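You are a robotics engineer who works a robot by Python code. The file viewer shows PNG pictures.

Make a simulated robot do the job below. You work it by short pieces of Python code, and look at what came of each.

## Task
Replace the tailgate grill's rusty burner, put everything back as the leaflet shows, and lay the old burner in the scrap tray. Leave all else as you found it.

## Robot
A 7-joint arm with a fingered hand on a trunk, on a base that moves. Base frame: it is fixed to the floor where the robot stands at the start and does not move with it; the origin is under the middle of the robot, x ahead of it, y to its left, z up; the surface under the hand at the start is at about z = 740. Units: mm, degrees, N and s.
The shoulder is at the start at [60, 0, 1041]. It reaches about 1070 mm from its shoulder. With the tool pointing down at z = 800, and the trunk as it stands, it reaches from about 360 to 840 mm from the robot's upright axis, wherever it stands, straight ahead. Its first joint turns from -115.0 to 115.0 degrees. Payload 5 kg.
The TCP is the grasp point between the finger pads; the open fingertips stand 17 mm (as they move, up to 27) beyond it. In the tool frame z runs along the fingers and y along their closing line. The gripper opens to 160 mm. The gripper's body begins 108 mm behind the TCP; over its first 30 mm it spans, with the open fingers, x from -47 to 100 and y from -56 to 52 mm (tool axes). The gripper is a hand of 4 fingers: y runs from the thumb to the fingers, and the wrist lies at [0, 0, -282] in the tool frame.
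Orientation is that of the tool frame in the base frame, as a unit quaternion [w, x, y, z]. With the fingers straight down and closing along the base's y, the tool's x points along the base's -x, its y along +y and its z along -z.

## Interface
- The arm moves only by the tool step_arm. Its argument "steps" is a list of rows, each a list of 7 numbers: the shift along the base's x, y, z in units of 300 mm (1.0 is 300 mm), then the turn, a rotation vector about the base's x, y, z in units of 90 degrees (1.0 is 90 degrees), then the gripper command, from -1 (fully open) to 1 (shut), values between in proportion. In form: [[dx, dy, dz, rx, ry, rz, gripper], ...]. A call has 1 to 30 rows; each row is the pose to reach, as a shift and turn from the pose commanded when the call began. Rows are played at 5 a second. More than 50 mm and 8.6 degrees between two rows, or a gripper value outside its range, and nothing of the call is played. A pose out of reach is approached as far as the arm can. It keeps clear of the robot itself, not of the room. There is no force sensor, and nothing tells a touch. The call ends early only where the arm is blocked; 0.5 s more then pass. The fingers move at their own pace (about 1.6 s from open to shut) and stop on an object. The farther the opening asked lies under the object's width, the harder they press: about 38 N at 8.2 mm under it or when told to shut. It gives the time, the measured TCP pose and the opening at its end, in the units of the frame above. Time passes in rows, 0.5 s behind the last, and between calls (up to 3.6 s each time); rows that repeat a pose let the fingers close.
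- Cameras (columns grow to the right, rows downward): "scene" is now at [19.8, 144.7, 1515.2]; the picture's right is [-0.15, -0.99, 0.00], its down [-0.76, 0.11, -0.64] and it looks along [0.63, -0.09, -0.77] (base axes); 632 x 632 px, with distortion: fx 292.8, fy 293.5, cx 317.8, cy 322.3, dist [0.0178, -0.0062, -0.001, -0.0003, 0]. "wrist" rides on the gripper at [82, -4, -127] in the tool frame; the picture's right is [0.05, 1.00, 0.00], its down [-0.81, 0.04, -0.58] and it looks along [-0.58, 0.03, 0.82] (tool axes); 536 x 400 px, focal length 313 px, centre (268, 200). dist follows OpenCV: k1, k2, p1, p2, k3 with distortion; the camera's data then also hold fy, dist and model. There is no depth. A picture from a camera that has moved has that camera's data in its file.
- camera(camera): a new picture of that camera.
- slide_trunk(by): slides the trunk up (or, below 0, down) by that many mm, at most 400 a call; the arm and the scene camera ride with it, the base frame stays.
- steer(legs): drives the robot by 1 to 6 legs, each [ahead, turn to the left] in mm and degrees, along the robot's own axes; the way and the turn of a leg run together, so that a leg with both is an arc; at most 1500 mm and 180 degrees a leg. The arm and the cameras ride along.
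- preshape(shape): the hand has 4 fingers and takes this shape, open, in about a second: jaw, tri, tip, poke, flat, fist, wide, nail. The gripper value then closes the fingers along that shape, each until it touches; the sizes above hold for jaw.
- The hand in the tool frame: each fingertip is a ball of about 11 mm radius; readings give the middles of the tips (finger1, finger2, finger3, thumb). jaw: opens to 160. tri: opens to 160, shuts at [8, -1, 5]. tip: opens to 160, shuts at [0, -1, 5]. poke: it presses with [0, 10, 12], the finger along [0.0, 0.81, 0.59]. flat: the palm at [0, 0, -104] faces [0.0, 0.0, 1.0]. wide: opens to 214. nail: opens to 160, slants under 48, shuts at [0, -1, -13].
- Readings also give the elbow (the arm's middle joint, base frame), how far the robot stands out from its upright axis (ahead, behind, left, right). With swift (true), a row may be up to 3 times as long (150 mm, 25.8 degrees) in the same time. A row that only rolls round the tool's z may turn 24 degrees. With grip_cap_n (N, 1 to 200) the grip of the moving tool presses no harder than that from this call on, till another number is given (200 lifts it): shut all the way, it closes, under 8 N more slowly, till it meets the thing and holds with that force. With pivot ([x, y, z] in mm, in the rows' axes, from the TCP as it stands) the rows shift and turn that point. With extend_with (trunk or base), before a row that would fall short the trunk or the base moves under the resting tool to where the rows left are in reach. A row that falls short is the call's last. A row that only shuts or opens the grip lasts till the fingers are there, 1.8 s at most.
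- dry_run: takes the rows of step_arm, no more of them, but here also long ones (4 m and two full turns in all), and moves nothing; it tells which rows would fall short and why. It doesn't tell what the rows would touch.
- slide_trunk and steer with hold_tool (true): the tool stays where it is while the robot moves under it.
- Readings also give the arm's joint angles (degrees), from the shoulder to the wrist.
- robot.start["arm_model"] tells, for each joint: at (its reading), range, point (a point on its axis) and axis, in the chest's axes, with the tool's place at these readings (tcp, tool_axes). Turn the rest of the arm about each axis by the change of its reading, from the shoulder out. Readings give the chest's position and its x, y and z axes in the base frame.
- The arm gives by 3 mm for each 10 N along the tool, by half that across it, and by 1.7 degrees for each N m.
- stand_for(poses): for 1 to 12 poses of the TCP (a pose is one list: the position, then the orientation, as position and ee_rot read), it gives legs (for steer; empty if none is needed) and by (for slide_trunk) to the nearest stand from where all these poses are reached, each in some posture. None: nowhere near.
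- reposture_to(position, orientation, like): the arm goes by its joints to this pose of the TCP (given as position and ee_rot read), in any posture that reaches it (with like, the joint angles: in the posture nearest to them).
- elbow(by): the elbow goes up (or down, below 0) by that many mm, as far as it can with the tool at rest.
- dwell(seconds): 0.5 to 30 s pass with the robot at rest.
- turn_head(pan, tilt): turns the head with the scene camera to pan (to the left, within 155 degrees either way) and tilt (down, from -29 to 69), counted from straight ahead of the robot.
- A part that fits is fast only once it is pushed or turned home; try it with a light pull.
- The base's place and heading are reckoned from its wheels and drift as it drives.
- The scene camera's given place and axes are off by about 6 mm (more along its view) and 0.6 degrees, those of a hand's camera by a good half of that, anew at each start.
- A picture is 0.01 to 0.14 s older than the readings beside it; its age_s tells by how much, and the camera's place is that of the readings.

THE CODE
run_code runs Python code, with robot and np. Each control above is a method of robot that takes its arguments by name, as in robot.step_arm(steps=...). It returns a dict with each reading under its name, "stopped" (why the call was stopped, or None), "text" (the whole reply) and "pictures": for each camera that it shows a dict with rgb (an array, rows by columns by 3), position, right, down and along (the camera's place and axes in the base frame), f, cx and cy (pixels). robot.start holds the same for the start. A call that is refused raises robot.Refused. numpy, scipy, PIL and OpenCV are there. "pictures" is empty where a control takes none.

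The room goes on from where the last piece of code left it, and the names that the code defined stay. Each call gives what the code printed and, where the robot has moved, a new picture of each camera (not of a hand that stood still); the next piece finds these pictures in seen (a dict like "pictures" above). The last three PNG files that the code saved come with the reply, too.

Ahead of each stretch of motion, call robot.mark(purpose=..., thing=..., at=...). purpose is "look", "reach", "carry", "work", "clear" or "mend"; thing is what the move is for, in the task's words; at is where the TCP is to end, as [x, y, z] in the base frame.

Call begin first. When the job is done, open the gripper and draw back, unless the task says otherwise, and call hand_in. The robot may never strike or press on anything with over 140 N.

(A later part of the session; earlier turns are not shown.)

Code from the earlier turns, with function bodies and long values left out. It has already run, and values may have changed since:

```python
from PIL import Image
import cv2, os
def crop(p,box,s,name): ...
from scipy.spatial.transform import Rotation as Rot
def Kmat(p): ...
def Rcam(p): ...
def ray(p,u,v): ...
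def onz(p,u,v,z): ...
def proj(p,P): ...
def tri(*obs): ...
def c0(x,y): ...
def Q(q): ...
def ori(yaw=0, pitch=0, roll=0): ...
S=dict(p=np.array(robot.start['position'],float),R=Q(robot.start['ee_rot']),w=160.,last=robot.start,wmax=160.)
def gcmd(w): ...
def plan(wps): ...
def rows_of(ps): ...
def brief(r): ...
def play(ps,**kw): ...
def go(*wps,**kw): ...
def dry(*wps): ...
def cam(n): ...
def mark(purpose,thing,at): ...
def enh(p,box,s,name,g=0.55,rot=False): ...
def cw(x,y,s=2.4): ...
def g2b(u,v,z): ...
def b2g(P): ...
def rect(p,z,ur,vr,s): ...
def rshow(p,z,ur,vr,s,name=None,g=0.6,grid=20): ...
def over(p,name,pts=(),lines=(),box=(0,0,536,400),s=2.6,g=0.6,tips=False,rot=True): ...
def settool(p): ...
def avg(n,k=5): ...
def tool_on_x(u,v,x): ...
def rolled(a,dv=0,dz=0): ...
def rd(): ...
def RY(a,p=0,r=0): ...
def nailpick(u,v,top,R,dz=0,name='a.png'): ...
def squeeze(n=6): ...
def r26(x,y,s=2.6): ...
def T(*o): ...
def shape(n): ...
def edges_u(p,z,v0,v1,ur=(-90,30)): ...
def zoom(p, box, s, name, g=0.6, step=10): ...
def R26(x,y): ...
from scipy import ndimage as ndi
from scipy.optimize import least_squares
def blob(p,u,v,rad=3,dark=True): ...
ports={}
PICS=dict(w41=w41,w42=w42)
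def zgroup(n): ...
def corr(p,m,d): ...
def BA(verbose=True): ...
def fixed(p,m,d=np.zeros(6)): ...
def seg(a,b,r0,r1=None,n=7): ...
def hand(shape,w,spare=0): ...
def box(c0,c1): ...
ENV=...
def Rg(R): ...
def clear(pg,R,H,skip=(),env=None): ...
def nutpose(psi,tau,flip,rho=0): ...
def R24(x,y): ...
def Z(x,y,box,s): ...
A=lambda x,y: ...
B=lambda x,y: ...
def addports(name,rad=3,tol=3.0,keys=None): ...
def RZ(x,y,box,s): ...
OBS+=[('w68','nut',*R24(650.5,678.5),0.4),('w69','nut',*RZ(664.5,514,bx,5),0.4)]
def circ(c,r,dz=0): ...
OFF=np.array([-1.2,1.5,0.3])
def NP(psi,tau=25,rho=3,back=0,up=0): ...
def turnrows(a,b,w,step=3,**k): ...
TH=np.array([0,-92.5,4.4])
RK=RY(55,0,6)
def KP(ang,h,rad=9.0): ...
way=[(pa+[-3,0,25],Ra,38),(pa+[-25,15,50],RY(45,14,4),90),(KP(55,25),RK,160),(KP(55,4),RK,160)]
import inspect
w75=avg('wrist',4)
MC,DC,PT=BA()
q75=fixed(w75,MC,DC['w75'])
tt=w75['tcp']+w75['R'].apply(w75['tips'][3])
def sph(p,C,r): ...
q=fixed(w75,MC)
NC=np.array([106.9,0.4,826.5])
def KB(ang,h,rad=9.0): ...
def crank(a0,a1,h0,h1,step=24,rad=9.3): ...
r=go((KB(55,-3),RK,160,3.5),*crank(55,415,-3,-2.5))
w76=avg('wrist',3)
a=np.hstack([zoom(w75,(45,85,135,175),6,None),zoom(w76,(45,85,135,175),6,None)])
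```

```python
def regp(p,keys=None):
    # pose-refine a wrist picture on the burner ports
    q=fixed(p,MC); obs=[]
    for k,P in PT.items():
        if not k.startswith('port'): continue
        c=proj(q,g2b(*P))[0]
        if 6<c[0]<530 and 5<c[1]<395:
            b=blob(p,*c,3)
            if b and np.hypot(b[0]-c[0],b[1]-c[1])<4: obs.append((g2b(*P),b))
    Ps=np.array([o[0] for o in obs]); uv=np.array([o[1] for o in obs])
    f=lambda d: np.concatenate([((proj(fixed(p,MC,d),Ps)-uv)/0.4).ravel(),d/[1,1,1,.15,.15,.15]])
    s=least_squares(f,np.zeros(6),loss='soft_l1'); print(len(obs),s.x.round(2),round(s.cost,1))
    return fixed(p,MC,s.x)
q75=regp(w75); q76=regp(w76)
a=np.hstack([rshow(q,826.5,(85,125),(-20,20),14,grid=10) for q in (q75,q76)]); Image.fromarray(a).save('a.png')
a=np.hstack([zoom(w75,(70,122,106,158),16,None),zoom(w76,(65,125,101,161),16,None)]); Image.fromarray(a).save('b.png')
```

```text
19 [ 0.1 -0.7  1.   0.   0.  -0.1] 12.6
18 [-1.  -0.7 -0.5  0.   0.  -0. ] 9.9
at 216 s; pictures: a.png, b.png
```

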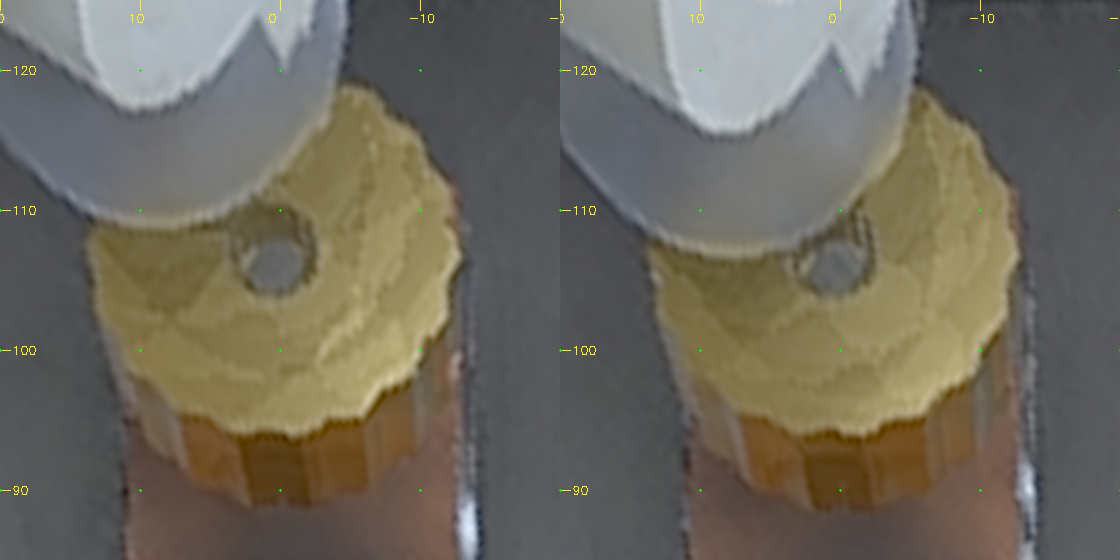

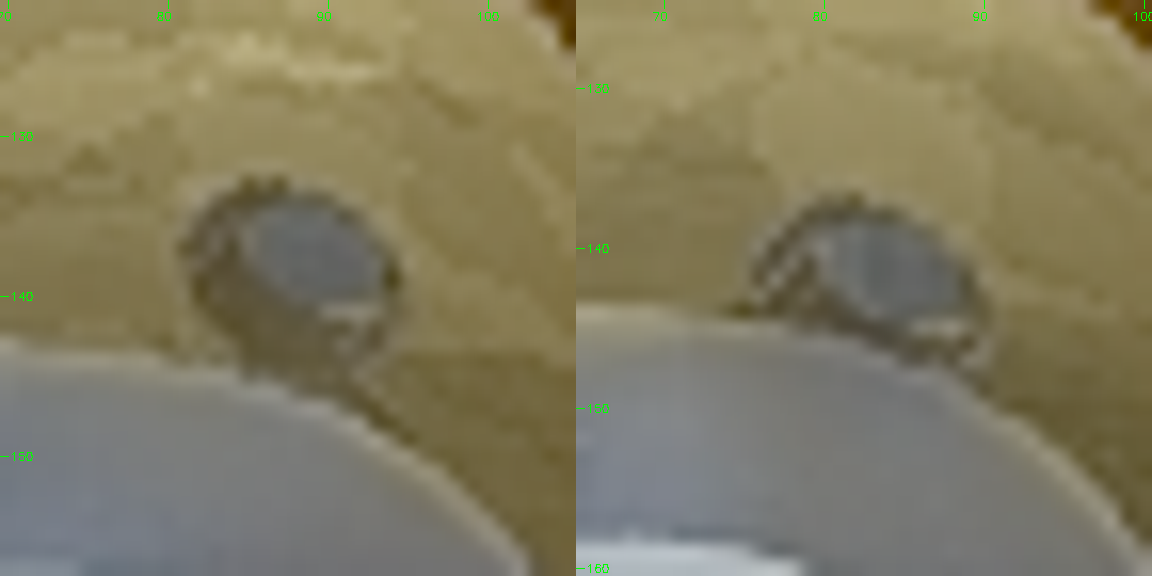

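```python
def thumb(r):
    P=np.array(r['position'])+Q(r['ee_rot']).apply(r['fingertips'][3]); g=b2g(P); d=g-NC
    print('thumb',g.round(1),'rad',np.hypot(d[0],d[1]).round(1),'ang',np.degrees(np.arctan2(d[1],d[0])).round(0),'tip',r['fingertips'][3]); return g
thumb(S['last'])
r=go((KB(55,-8,8),RK,160,2.8)); thumb(r)
w77=avg('wrist',3); q77=regp(w77)
a=np.hstack([rshow(q,826.5,(85,125),(-20,20),14,grid=10) for q in (q76,q77)]); Image.fromarray(a).save('a.png')
```

```text
thumb [116.1   7.5 839. ] rad 11.6 ang 38.0 tip [0.0, -94.0, 3.7]
t 217.0 pos [665.4, 122.5, 849.6] err [2.3 2.9 4.4] roterr [-0.9 -1.4 -0.2] w 158.7 J [-1.4, 28.1, 12.8, 104.9, -18.5, 58.4, -138.3]  
thumb [116.1   7.5 837.5] rad 11.6 ang 37.0 tip [-0.1, -94.1, 4.9]
19 [-1.3  0.2 -0.4  0.1  0.1  0. ] 13.8
at 217 s; pictures: scene, wrist, a.png
```

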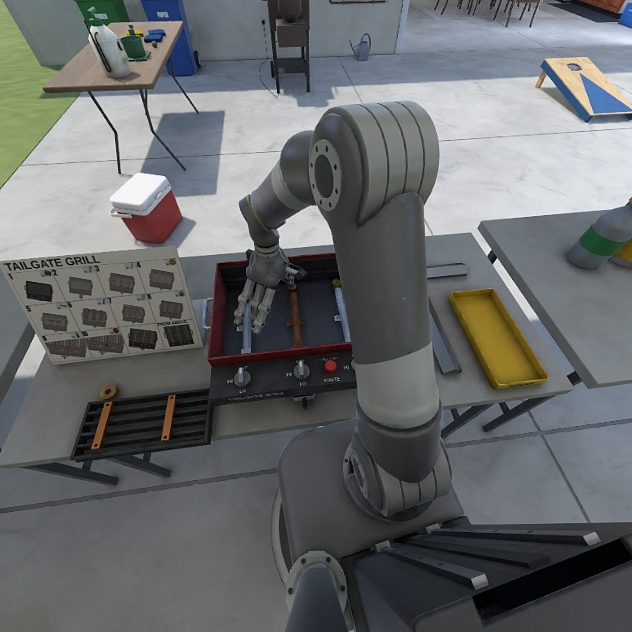

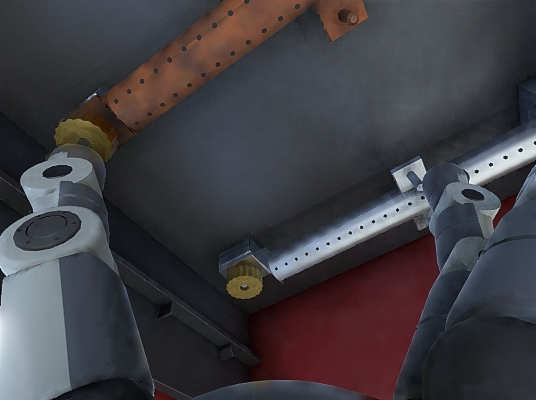

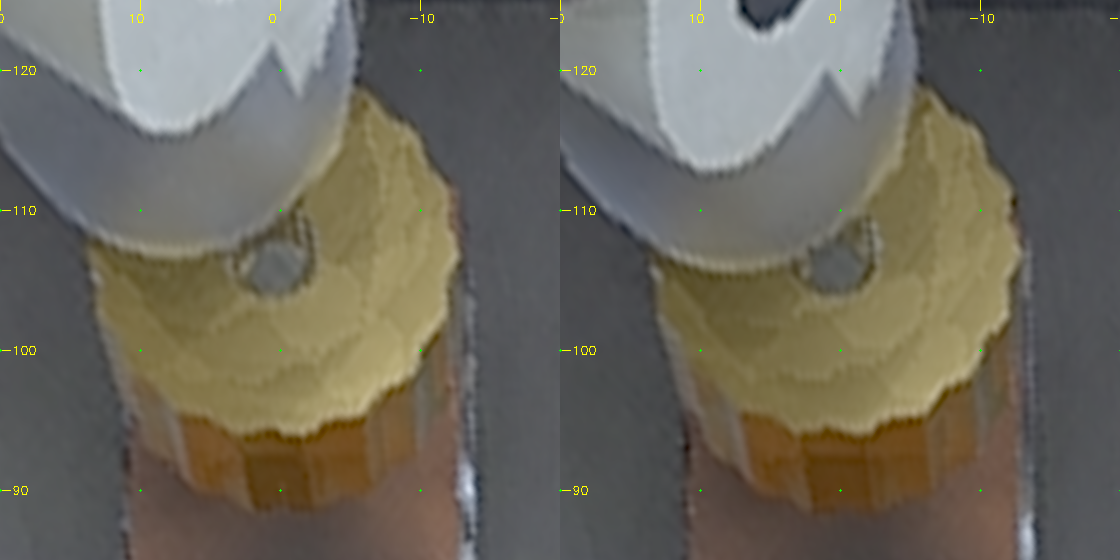

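```python
CO=np.array([-2.0,0,0])
def KB(ang,h,rad=9.0): return g2b(*(KP(ang,h,rad)-OFF+CO))
r=go(*crank(55,115,-8,-8,step=15,rad=9.5)); thumb(r)
w78=avg('wrist',3); q78=regp(w78)
a=np.hstack([rshow(q,826.5,(85,125),(-20,20),14,grid=10) for q in (q77,q78)]); Image.fromarray(a).save('a.png')
```

```text
t 218.3 pos [655.8, 124.8, 848.5] err [3.  1.8 3.3] roterr [-0.9 -1.4  0.2] w 158.6 J [-1.4, 27.1, 13.1, 106.6, -18.1, 57.4, -138.0]  
thumb [107.2   9.2 838.6] rad 8.8 ang 88.0 tip [-0.6, -94.3, 2.7]
14 [-1.7  0.4  0.9  0.   0.  -0. ] 11.1
at 218 s; pictures: scene, wrist, a.png
```

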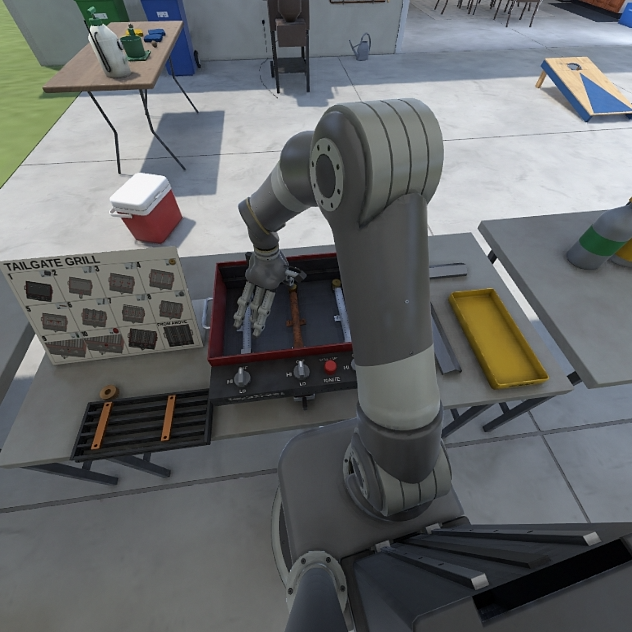

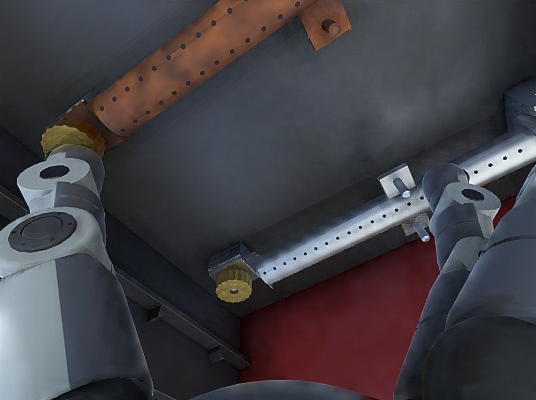

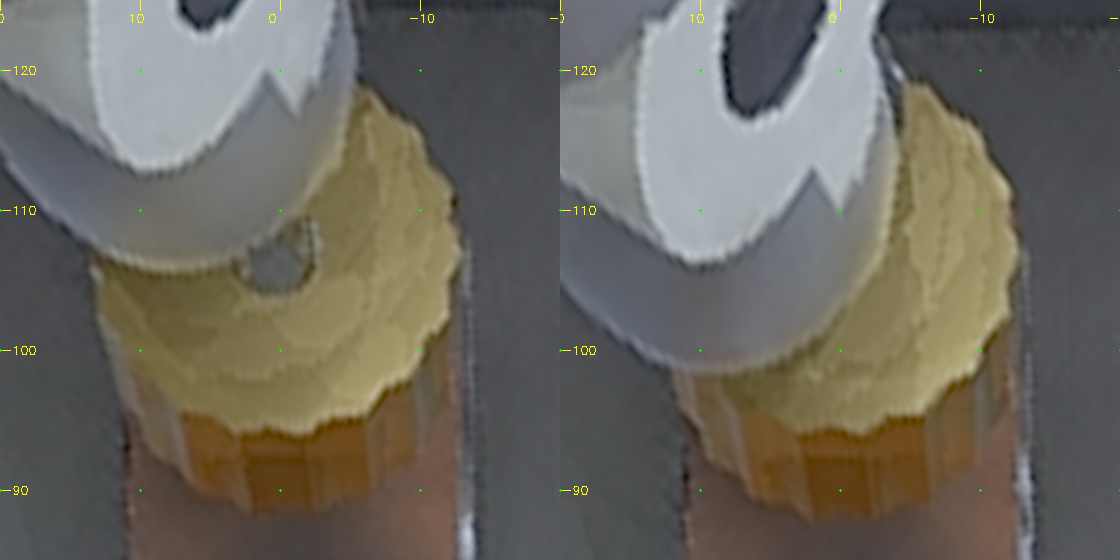

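```python
r=go(*crank(115,147,-8,-8,step=16,rad=9.5)); thumb(r)
w79=avg('wrist',3); q79=regp(w79)
a=np.hstack([rshow(q,826.5,(85,125),(-20,20),14,grid=10) for q in (q78,q79)]); Image.fromarray(a).save('a.png')
```

```text
t 219.0 pos [652.2, 122.7, 849.4] err [3.8 2.6 4.2] roterr [-0.9 -1.7  0.5] w 158.5 J [-1.1, 26.5, 13.2, 107.6, -18.0, 56.8, -138.1]  
thumb [101.5   8.  838.4] rad 9.3 ang 126.0 tip [0.3, -91.6, 4.3]
23 [-0.7  0.1  1.1  0.   0.1 -0.1] 21.1
at 219 s; pictures: scene, wrist, a.png
```

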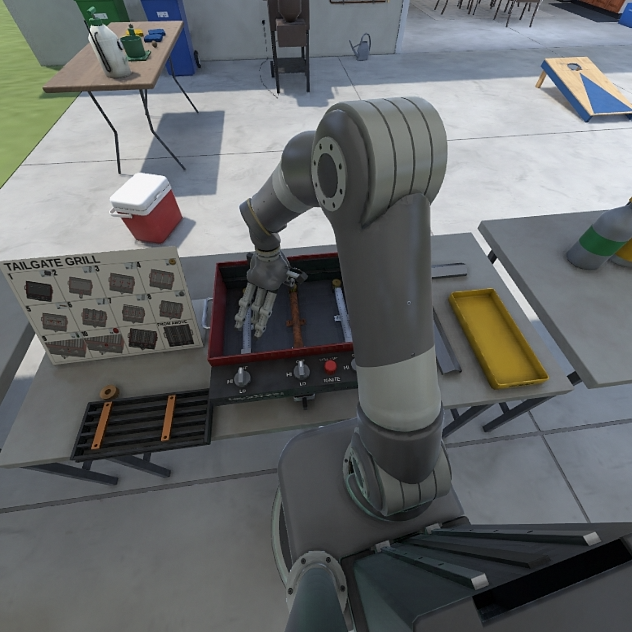

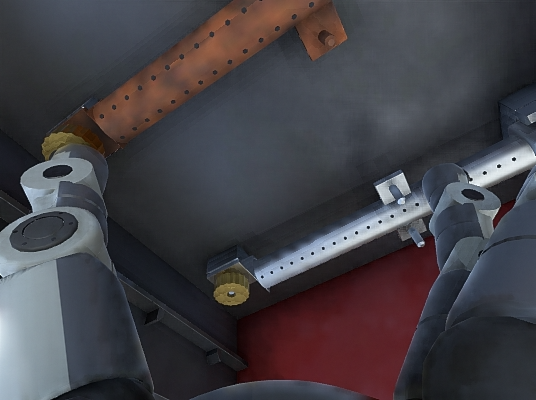

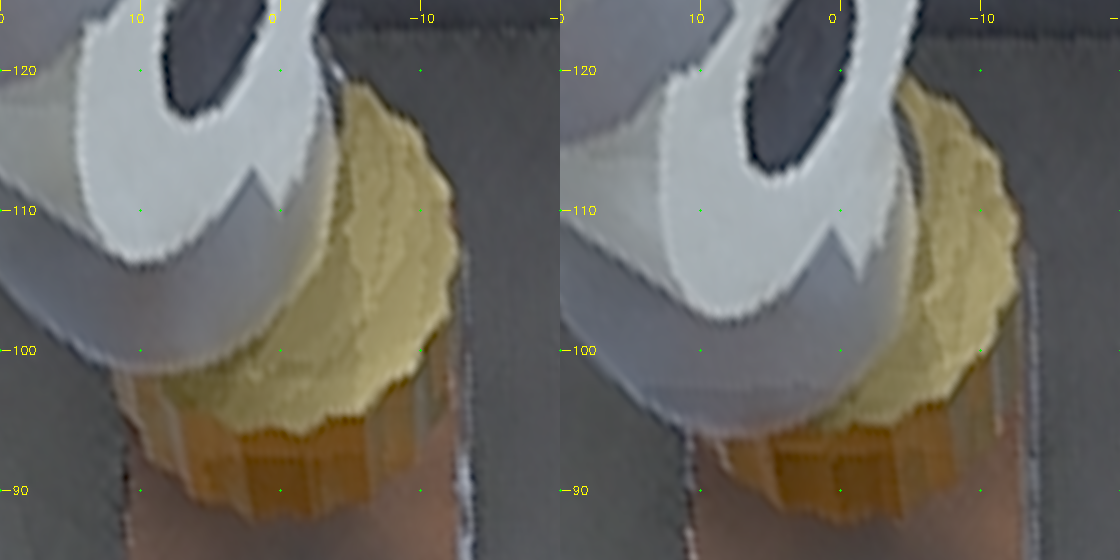

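```python
r=go(*crank(147,425,-8,-7,step=24,rad=9.5)); thumb(r)
w80=avg('wrist',3); q80=regp(w80)
a=np.hstack([rshow(q,826.5,(85,125),(-20,20),14,grid=10) for q in (q77,q80)]); Image.fromarray(a).save('a.png')
zoom(w80,(45,85,135,175),10,'b.png');
```

```text
t 221.8 pos [661.0, 122.6, 849.3] err [0.2 0.7 3.1] roterr [-0.7 -0.8 -0.4] w 158.9 J [-1.0, 28.1, 13.2, 105.0, -18.5, 58.7, -138.3]  
thumb [114.4   4.4 839.6] rad 8.5 ang 28.0 tip [0.0, -97.6, 1.2]
20 [-0.7 -0.1  0.3  0.   0.1 -0.1] 14.1
at 222 s; pictures: scene, wrist, a.png, b.png
```

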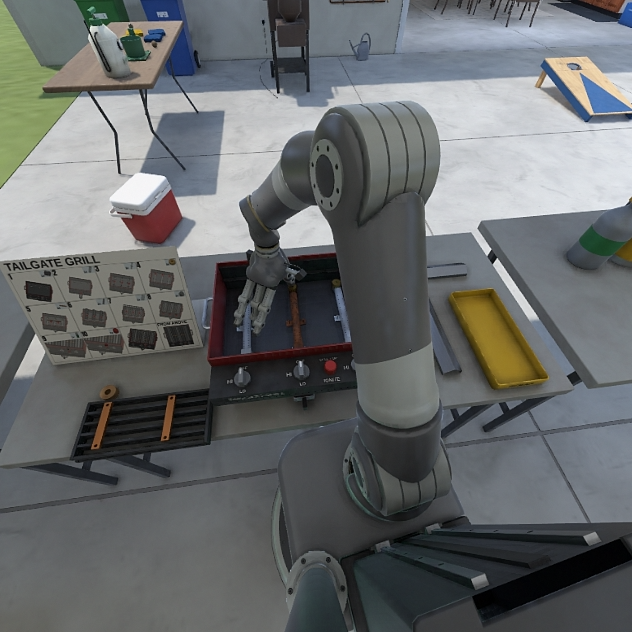

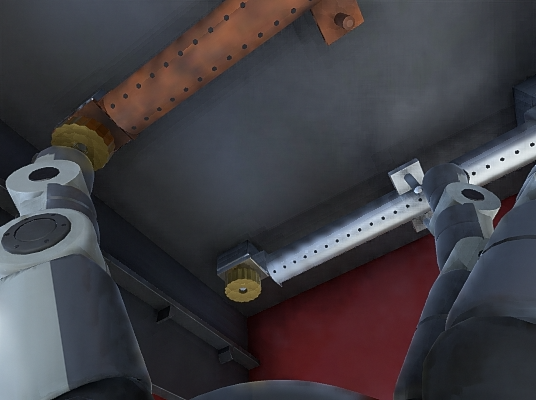

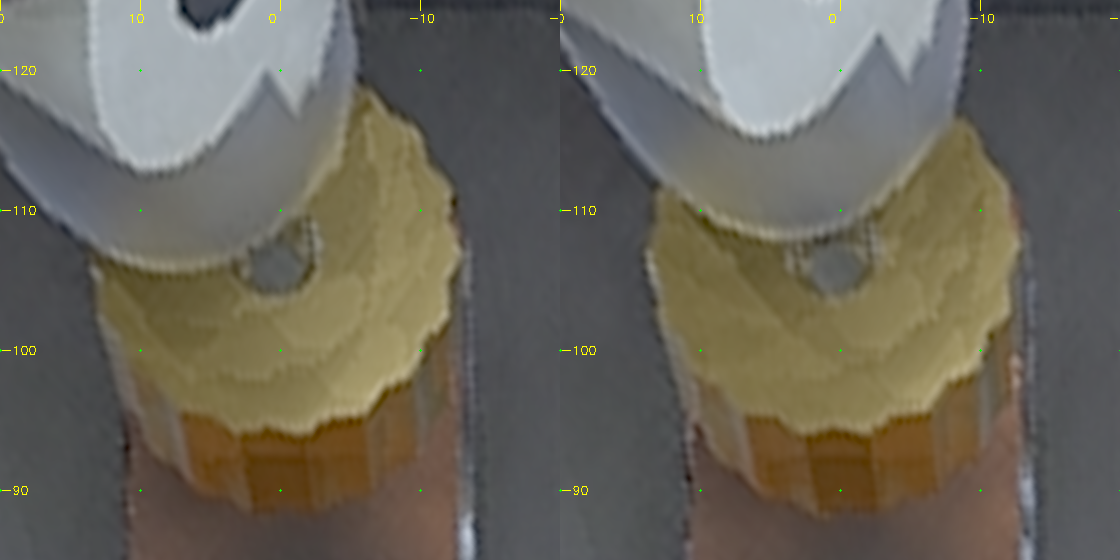

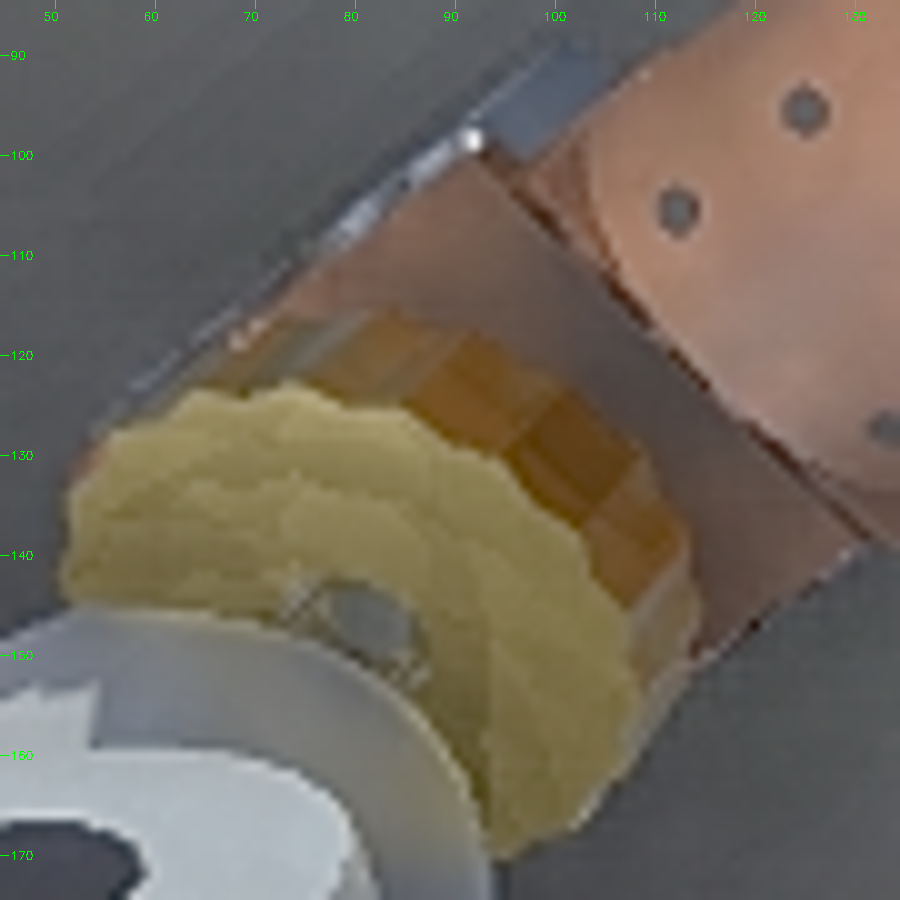

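```python
print(ENV.keys())
for k,v in ENV.items(): print(k,v)
for x in way: print(b2g(x[0]).round(1), x[2:])
def chk(wps,shp='tip',spare=0,skip=(),env=None,off=OFF):
    for p,R,w in plan(wps):
        print(b2g(p).round(1),round(w),clear(b2g(p)+off,R,hand(shp,max(w,0),spare),skip,env))
```

```text
dict_keys(['back', 'front', 'left', 'right', 'floor', 'tl_b', 'tl_f', 'gl_b', 'gl_f', 'pegb-140-1', 'pegf-140-1', 'pegb-1401', 'pegf-1401', 'tube-140', 'post-140', 'nut-140', 'pegb0-1', 'pegf0-1', 'pegb01', 'pegf01', 'tube0', 'post0', 'pegb139-1', 'pegf139-1', 'pegb1391', 'pegf1391', 'tube139', 'post139', 'nut139'])
back (array([ 156., -214.,  785.]), array([160., 214., 900.]))
front (array([-160., -214.,  785.]), array([-156.,  214.,  900.]))
left (array([-160. ,  208.7,  785. ]), array([160., 213., 900.]))
right (array([-160. , -214.5,  785. ]), array([ 160. , -210.4,  900. ]))
floor (array([-160., -214.,  780.]), array([160. , 214. , 789.5]))
tl_b (array([ 143.5, -210. ,  835. ]), array([156., 210., 840.]))
tl_f (array([-156., -210.,  835.]), array([-143.5,  210. ,  840. ]))
gl_b (array([ 149., -210.,  883.]), array([156., 210., 888.]))
gl_f (array([-156., -210.,  883.]), array([-149.,  210.,  888.]))
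pegb-140-1 (array([ 143.5, -174.5,  840. ]), array([ 156. , -170.5,  852. ]))
pegf-140-1 (array([-156. , -174.5,  840. ]), array([-143.5, -170.5,  852. ]))
pegb-1401 (array([ 143.5, -110.5,  840. ]), array([ 156. , -106.5,  852. ]))
pegf-1401 (array([-156. , -110.5,  840. ]), array([-143.5, -106.5,  852. ]))
tube-140 (array([-130., -151.,  812.]), array([  82., -130.,  833.]))
post-140 (array([  82. , -153.5,  789. ]), array([ 124. , -127.5,  812. ]))
nut-140 (array([  97. , -153.5,  812. ]), array([ 123. , -127.5,  824. ]))
pegb0-1 (array([143.5, -34.5, 840. ]), array([156. , -30.5, 852. ]))
pegf0-1 (array([-156. ,  -34.5,  840. ]), array([-143.5,  -30.5,  852. ]))
pegb01 (array([143.5,  29.5, 840. ]), array([156. ,  33.5, 852. ]))
pegf01 (array([-156. ,   29.5,  840. ]), array([-143.5,   33.5,  852. ]))
tube0 (array([-130.,  -11.,  812.]), array([ 82.,  10., 833.]))
post0 (array([ 82. , -13.5, 789. ]), array([124. ,  12.5, 812. ]))
pegb139-1 (array([143.5, 105.5, 840. ]), array([156. , 109.5, 852. ]))
pegf139-1 (array([-156. ,  105.5,  840. ]), array([-143.5,  109.5,  852. ]))
pegb1391 (array([143.5, 169.5, 840. ]), array([156. , 173.5, 852. ]))
pegf1391 (array([-156. ,  169.5,  840. ]), array([-143.5,  173.5,  852. ]))
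tube139 (array([-130.,  129.,  812.]), array([ 82., 150., 833.]))
post139 (array([ 82. , 126.5, 789. ]), array([124. , 152.5, 812. ]))
nut139 (array([ 97. , 126.5, 812. ]), array([123. , 152.5, 824. ]))
[-502.7 -134.7  852.6] (38,)
[-526.4 -122.7  877.6] (90,)
[-574.7  -83.1  878.5] (160,)
[-574.7  -83.1  857.5] (160,)
at 222 s; pictures: none, as the robot has not moved
```

```python
NUT=np.array([106.9,0.4,823.0])
pB,RB=NP(13,back=22); pA=(S['p']+pB)/2; pA[2]=872; RA=Rot.from_rotvec((RB*RK.inv()).as_rotvec()*0.6)*RK
wp=[(S['p']+[0,0,18],RK,160,18),(pA,RA,96,14,7),(pB,RB,40,14,7),(*NP(13),36,8)]
chk(wp)
```

```text
[ 35.1  60.  864.2] 160 (18.9, 'th', 'tl_b')
[ 41.3  53.6 865.8] 147 (19.8, 'th', 'tube0')
[ 47.5  47.2 867.3] 134 (20.4, 'th', 'tube0')
[ 53.7  40.8 868.9] 122 (21.4, 'th', 'tube0')
[ 59.9  34.4 870.4] 109 (23.1, 'th', 'tube0')
[ 66.1  28.  872. ] 96 (25.3, 'th', 'tube0')
[ 73.8  20.  865.8] 82 (22.2, 'th', 'tube0')
[ 81.6  11.9 859.6] 68 (20.3, 'th', 'tube0')
[ 89.3   3.9 853.4] 54 (18.1, 'f1', 'tube139')
[ 97.1  -4.1 847.2] 40 (11.8, 'f2', 'tube0')
[100.   -3.  840.5] 39 (8.2, 'f1', 'tube139')
[102.9  -1.9 833.9] 37 (4.2, 'f1', 'tube139')
[105.9  -0.9 827.3] 36 (2.9, 'f1', 'tube139')
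at 222 s; pictures: none, as the robot has not moved
```

```python
pB,RB=NP(15,back=22)
mark('reach','thumb nut of the rusty burner',NP(15)[0])
r=go((S['p']+[0,0,18],RK,160,18),(pA,RA,96,14,7),(pB,RB,40,14,7),(*NP(15),36,8))
w81=avg('wrist',3); q81=regp(w81); print(b2g(w81['tcp']),nutpose(15,25,0,3)[0],r['fingertips'])
over(q81,'a.png',pts=[g2b(*NC)],lines=[circ(NC,13),circ(NC,13,-10)],box=(170,110,370,250),s=6,tips=True)
```

```text
t 224.9 pos [724.5, 55.6, 826.4] err [ 1.6  3.3 -0.9] roterr [-0.1  0.3 -0.2] w 33.7 J [4.1, 23.6, 8.4, 121.4, 5.3, 12.4, -106.2]  
14 [-0.4  0.2  0.3 -0.   0.   0. ] 36.3
[105.8   1.1 826.5] [104.6   0.6 827.6] [[30.2, 119.8, -9.4], [0.0, 20.9, 4.2], [-30.4, 122.3, -13.2], [0.3, -27.5, 2.4]]
at 225 s; pictures: scene, wrist, a.png
```

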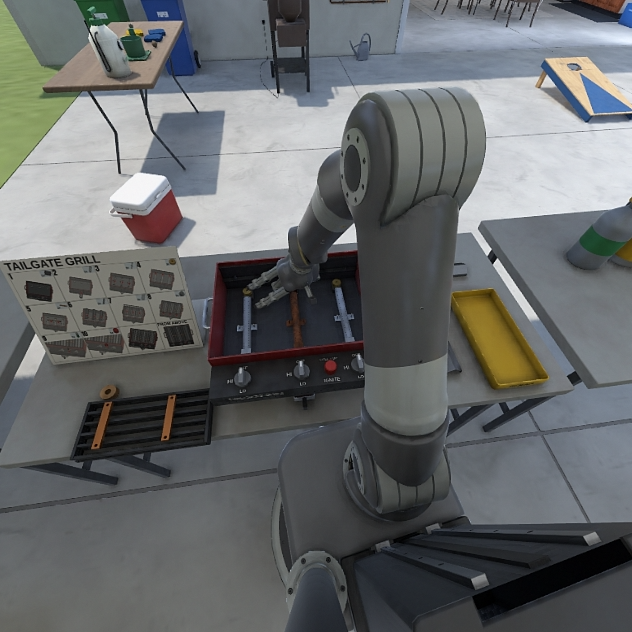

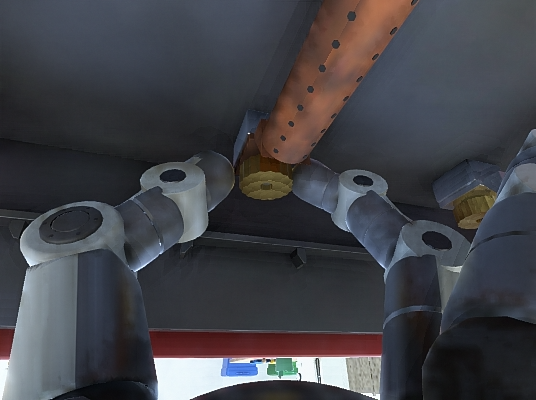

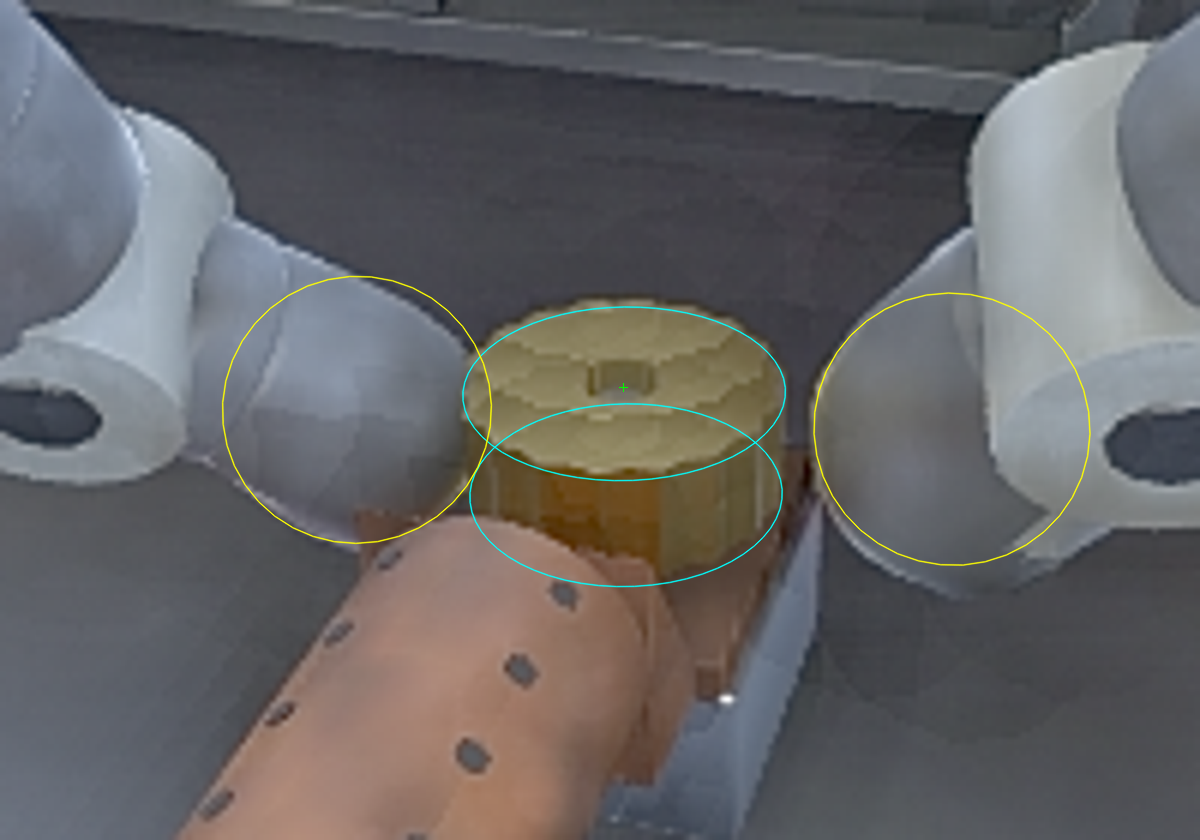

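```python
mark('work','thumb nut of the rusty burner',NP(24,up=5.5)[0])
r=go((*NP(15,up=1.5),30),(None,None,0),(None,None,0),(None,None,0),(*NP(18,up=1.8),0),(*NP(21,up=3),0),(*NP(24,up=5.5),0),grip_cap_n=15)
w82=avg('wrist',3); q82=regp(w82); print(b2g(w82['tcp']),nutpose(24,25,0,3)[0],r['fingertips'])
over(q82,'a.png',pts=[g2b(*NC)],lines=[circ(NC,13),circ(NC,13,-10)],box=(170,110,370,250),s=6,tips=True)
```

```text
t 227.2 pos [723.2, 54.1, 829.4] err [ 0.3  2.2 -3.4] roterr [-0.2  0.2 -0.2] w 22.2 J [15.5, 24.6, 18.8, 120.4, 4.1, 15.2, -118.1]  
14 [-0.1  0.7  1.1 -0.  -0.   0.2] 14.3
[105.3   0.3 829.2] [104.7   0.2 827.6] [[30.1, 95.0, 4.9], [-0.3, 19.8, 5.9], [-28.7, 98.5, 3.8], [-0.3, -23.8, 3.2]]
at 227 s; pictures: scene, wrist, a.png
```

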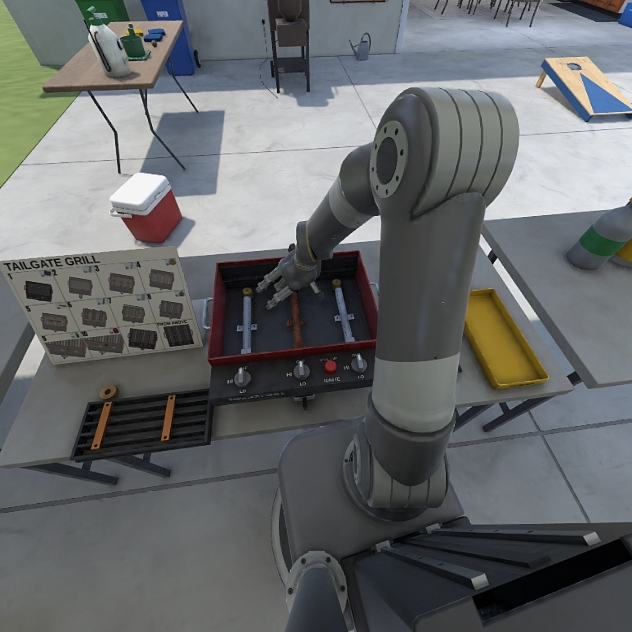

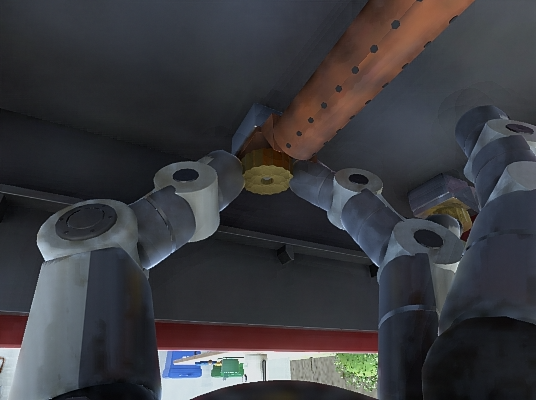

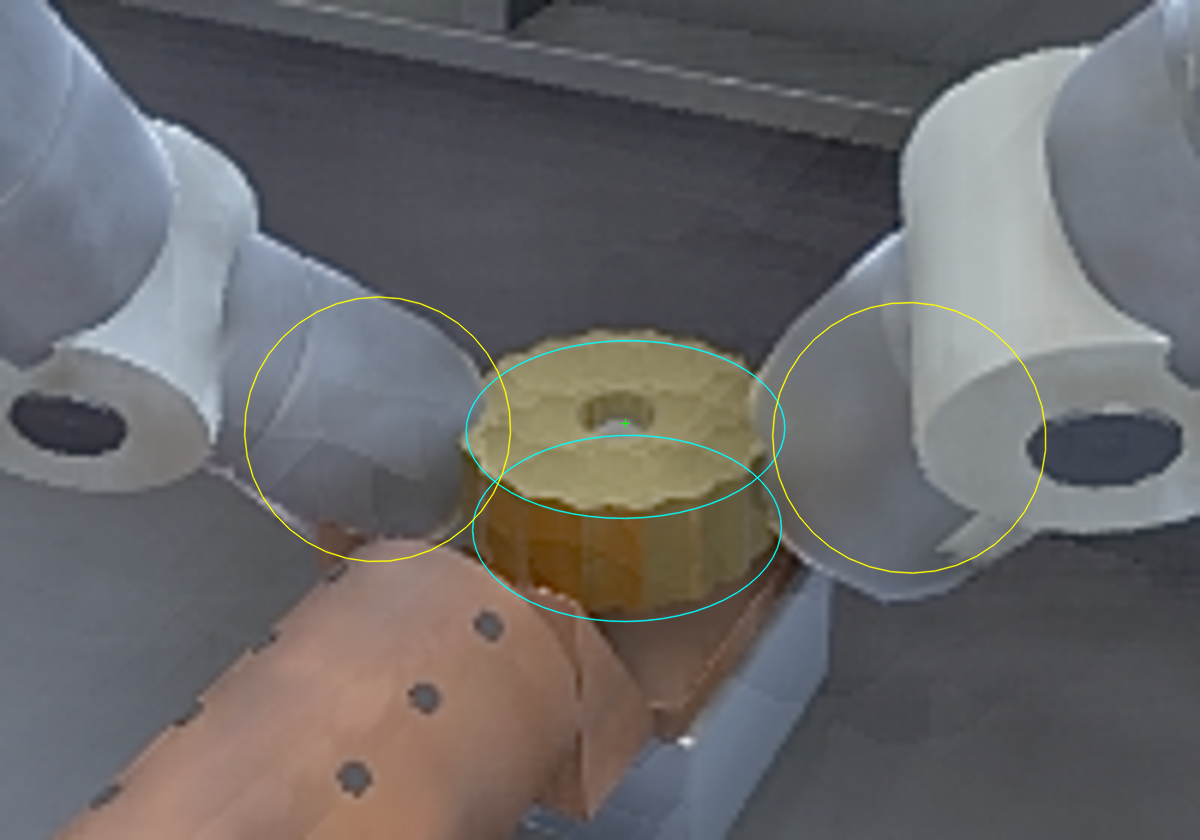

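```python
ims=[]
for nm in ['w69','w70','w71','w72','w73','w81','w82']:
    p=globals()[nm]; 
    try: q=regp(p)
    except Exception as e: q=fixed(p,MC); print('noreg')
    print(nm,b2g(p['tcp']),p['w'],Rg(p['R']).as_euler('ZYX',degrees=True).round(1))
    a=rshow(q,826.5,(80,130),(-20,20),8,grid=10); 
    c=((20-0.4)*8,(130-106.9)*8); cv2.circle(a,(int(c[0]),int(c[1])),int(13*8),(0,255,255),1); cv2.circle(a,(int(c[0]),int(c[1])),int(3*8),(0,255,255),1)
    cv2.putText(a,nm,(250,390),0,0.6,(255,255,255),1); ims.append(a)
ims.append(ims[0]*0)
Image.fromarray(np.vstack([np.hstack(ims[:4]),np.hstack(ims[4:])])).save('a.png')
```

```text
13 [ 0.1  0.6 -0.1 -0.  -0.   0. ] 35.3
w69 [102.1  -1.3 847.2] 41.1 [-164.1   24.7  177.1]
13 [ 0.3  0.9  0.7 -0.1 -0.3  0.1] 71.6
w70 [104.7  -0.8 827. ] 38.6 [-166.7   24.9  177.3]
12 [ 2.   1.6  0.1 -0.  -2.5 -0.1] 69.3
w71 [105.8  -0.8 827. ] 20.9 [-166.7   25.   177.2]
2 [ 0.1 -0.   0.2 -0.  -0.1  0.1] 3.2
w72 [107.7  -0.9 826. ] 20.9 [-154.9   24.9  177.3]
noreg
w73 [106.   -1.2 826.5] 20.5 [-143.2   25.   176.9]
14 [-0.4  0.2  0.3 -0.   0.   0. ] 36.3
w81 [105.8   1.1 826.5] 33.7 [-165.    24.9  177.1]
14 [-0.1  0.7  1.1 -0.  -0.   0.2] 14.3
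w82 [105.3   0.3 829.2] 22.2 [-155.8   24.7  177.3]
at 227 s; pictures: a.png
```

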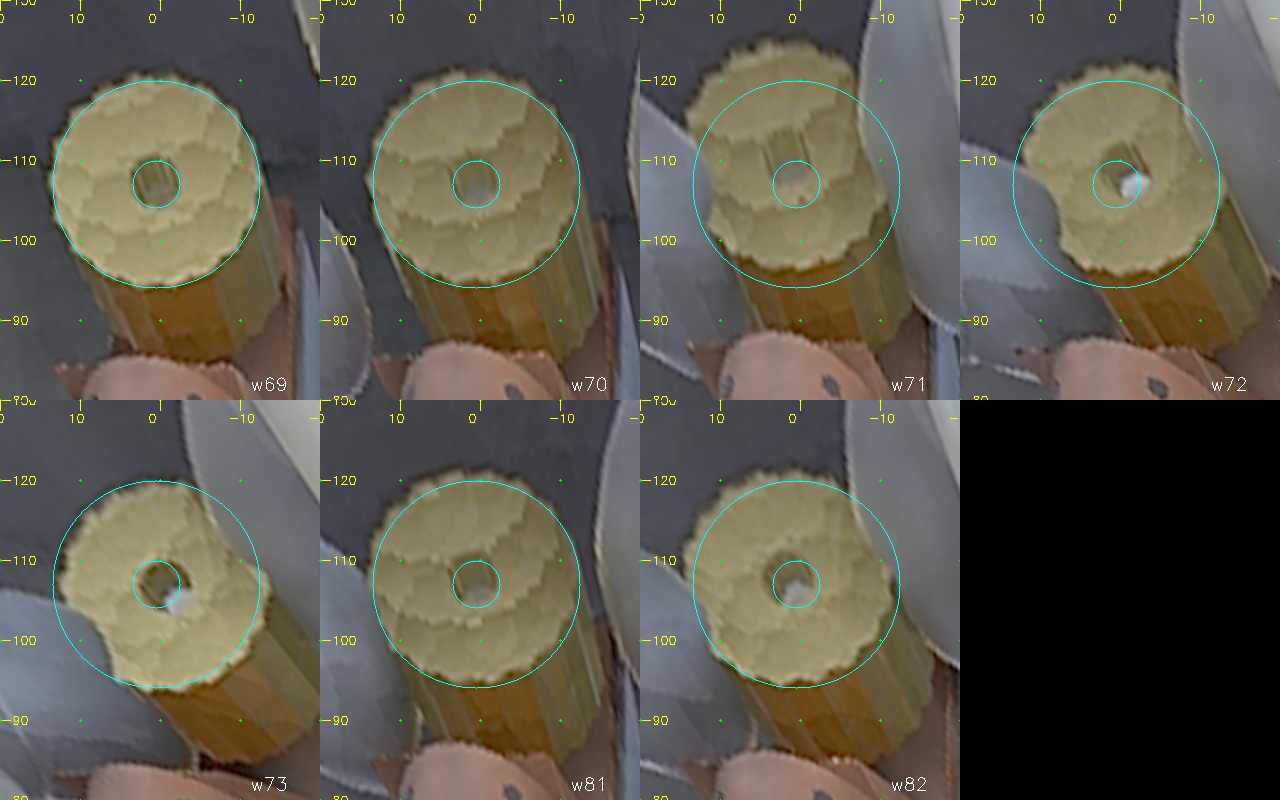

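```python
NUT=np.array([106.3,0.2,823.0])
r=go((*NP(27,up=6),0),(*NP(30,up=7),0),(*NP(33,up=8),0),(*NP(36,up=8.5),0),grip_cap_n=20)
w83=avg('wrist',3); q83=fixed(w83,MC); print(b2g(w83['tcp']),nutpose(36,25,0,3)[0],r['fingertips'])
over(q83,'a.png',pts=[g2b(*NC)],lines=[circ(NC,13),circ(NC,13,-10)],box=(170,110,370,250),s=6,tips=True)
```

```text
t 228.4 pos [723.9, 53.6, 832.6] err [ 1.6  2.3 -3.2] roterr [-0.2  0.  -0.2] w 21.2 J [25.5, 27.0, 27.6, 118.4, 4.6, 20.0, -135.4]  
[106.2  -1.2 830.9] [104.1  -0.5 827.6] [[30.1, 95.0, 4.9], [-0.3, 19.8, 5.9], [-30.0, 95.7, 3.5], [-0.2, -22.4, 3.5]]
at 228 s; pictures: scene, wrist, a.png
```

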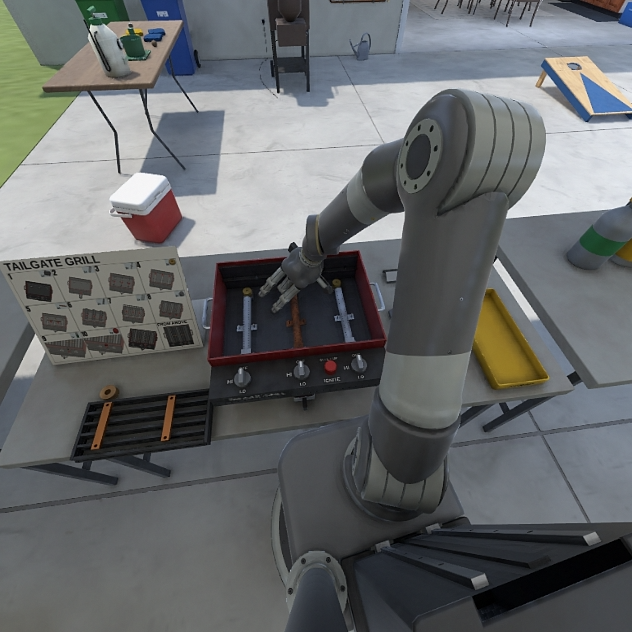

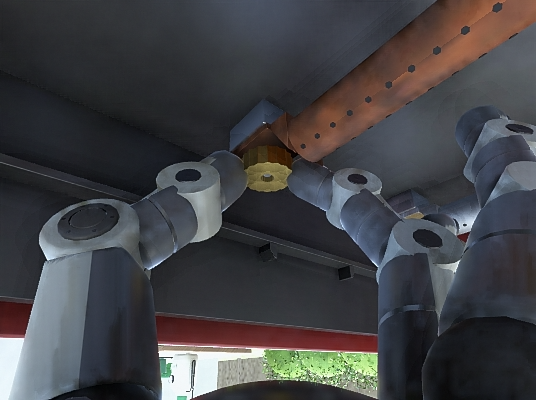

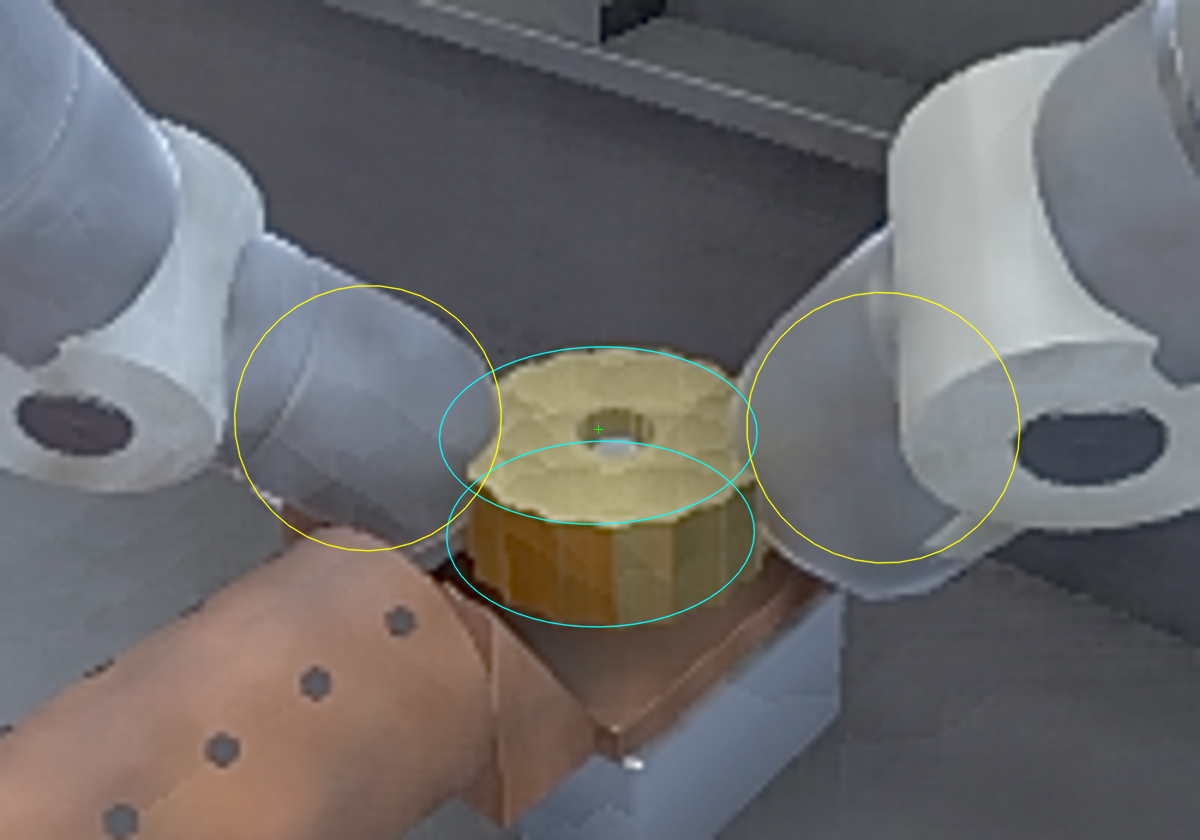

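```python
def samp(p,P):
    uv=proj(p,P.reshape(-1,3)).reshape(P.shape[:-1]+(2,)).astype(np.float32)
    return cv2.remap(p['rgb'].astype(np.float32),uv[...,0],uv[...,1],cv2.INTER_CUBIC)
def holec(p,z=826.5,c=None):
    pass
names=['w69','w70','w71','w72','w73','w74','w75','w76','w77','w78','w79','w80','w81','w82','w83']
ims=[]
for nm in names:
    p=globals()[nm]; q=fixed(p,MC)
    a=rshow(q,826.5,(78,126),(-20,20),6.5,grid=100); cv2.putText(a,nm,(200,300),0,0.6,(255,255,255),1); ims.append(a)
Image.fromarray(np.vstack([np.hstack(ims[i:i+5]) for i in (0,5,10)])).save('a.png')
```

```text
at 228 s; pictures: a.png
```

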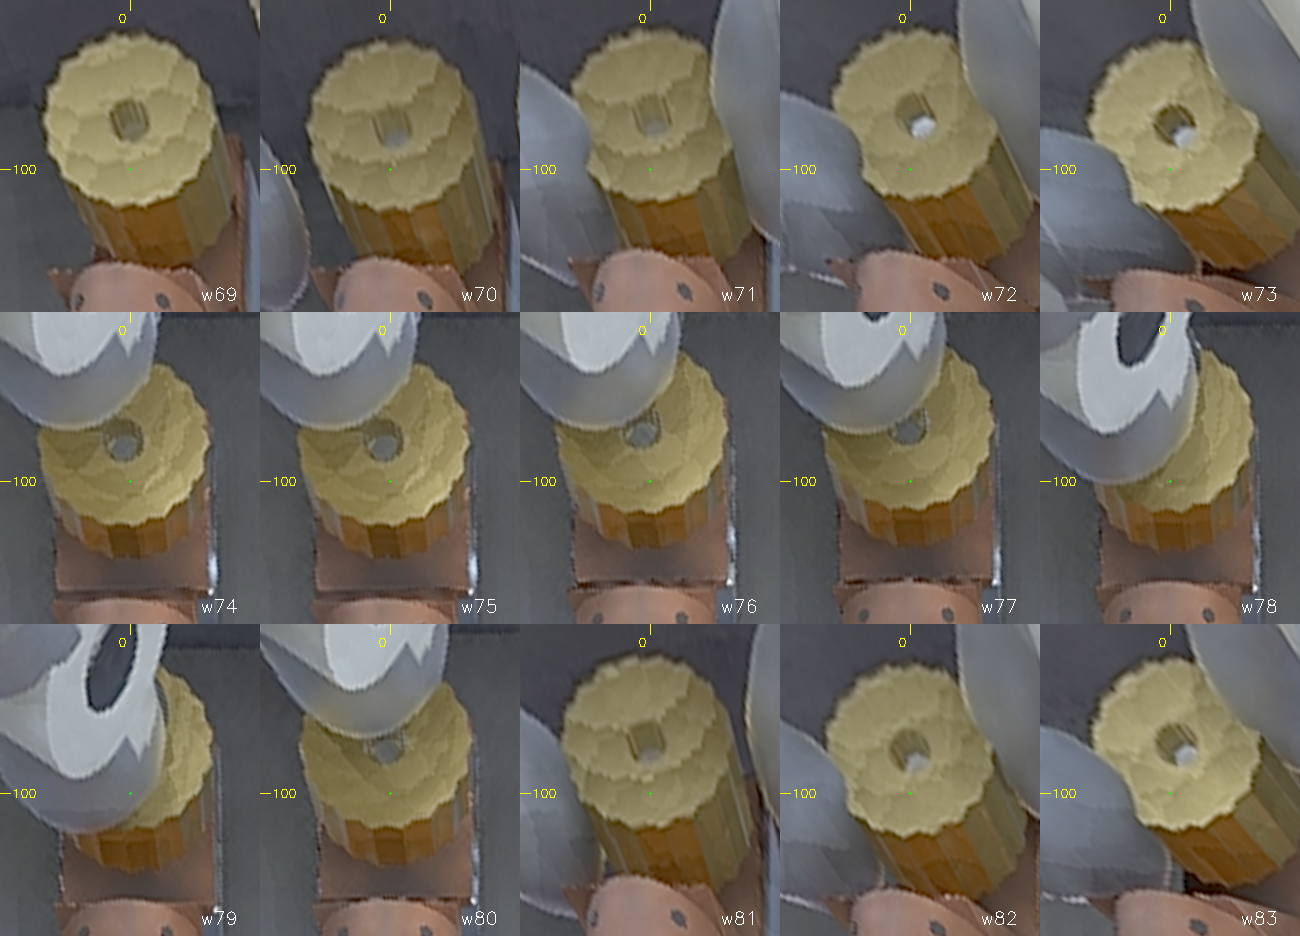

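```python
def phase(p,ar=(125,290),c0=(106.9,0.4),z=826.5,show=False):
    q=fixed(p,MC); c=np.array(c0,float)
    for it in range(3):
        an=np.radians(np.arange(ar[0],ar[1],1.0)); rr=np.arange(9.5,16.5,0.1)
        P=g2b((c[0]+np.cos(an)[:,None]*rr).ravel(),(c[1]+np.sin(an)[:,None]*rr).ravel(),np.full(len(an)*len(rr),z)).reshape(len(an),len(rr),3)
        im=samp(q,P); g=(im[...,1]/255).clip(0,1)**0.6
        d=ndi.gaussian_filter1d(g,3,axis=1,order=1); e=rr[d.argmin(1)]; wgt=np.clip(-d.min(1),0,None)
        A_=np.c_[np.ones_like(an),np.cos(an),np.sin(an),np.cos(16*an),np.sin(16*an)]
        s=least_squares(lambda x:(A_@x-e)*wgt/wgt.mean(),[13,0,0,0,0],loss='soft_l1',f_scale=0.2).x
        c=c+s[1:3]
    return c.round(1),round(s[0],1),round(np.degrees(np.arctan2(s[4],s[3]))/16%22.5,1),round(np.hypot(s[3],s[4]),2)
for nm in names:
    ar=(150,290) if nm not in('w78','w79') else (185,320)
    if nm in('w71','w72','w73','w82','w83'): ar=(150,265)
    print(nm,phase(globals()[nm],ar))
```

```text
w69 (array([107.8,   0.3]), np.float64(13.3), np.float64(4.8), np.float64(0.04))
w70 (array([107. ,  -0.2]), np.float64(13.2), np.float64(9.8), np.float64(0.13))
w71 (array([107.7,  -0.3]), np.float64(12.5), np.float64(7.0), np.float64(0.17))
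w72 (array([108.5,  -0.6]), np.float64(12.9), np.float64(18.2), np.float64(0.1))
w73 (array([106.2,  -0.7]), np.float64(12.5), np.float64(7.1), np.float64(0.2))
w74 (array([106.6,   1.4]), np.float64(13.3), np.float64(3.6), np.float64(0.09))
w75 (array([106.6,   1.3]), np.float64(13.3), np.float64(3.7), np.float64(0.09))
w76 (array([108.4,   1.5]), np.float64(13.2), np.float64(4.2), np.float64(0.14))
w77 (array([109. ,   0.6]), np.float64(13.2), np.float64(4.4), np.float64(0.16))
w78 (array([108.5,   0.6]), np.float64(13.2), np.float64(2.5), np.float64(0.07))
w79 (array([107.5,   0.6]), np.float64(13.0), np.float64(10.1), np.float64(0.12))
w80 (array([108.1,   1. ]), np.float64(13.4), np.float64(6.6), np.float64(0.12))
w81 (array([108.4,   0.9]), np.float64(13.5), np.float64(12.5), np.float64(0.12))
w82 (array([106.5,   0.2]), np.float64(12.8), np.float64(16.6), np.float64(0.21))
w83 (array([107.4,  -0.9]), np.float64(12.8), np.float64(18.7), np.float64(0.2))
at 228 s; pictures: none, as the robot has not moved
```

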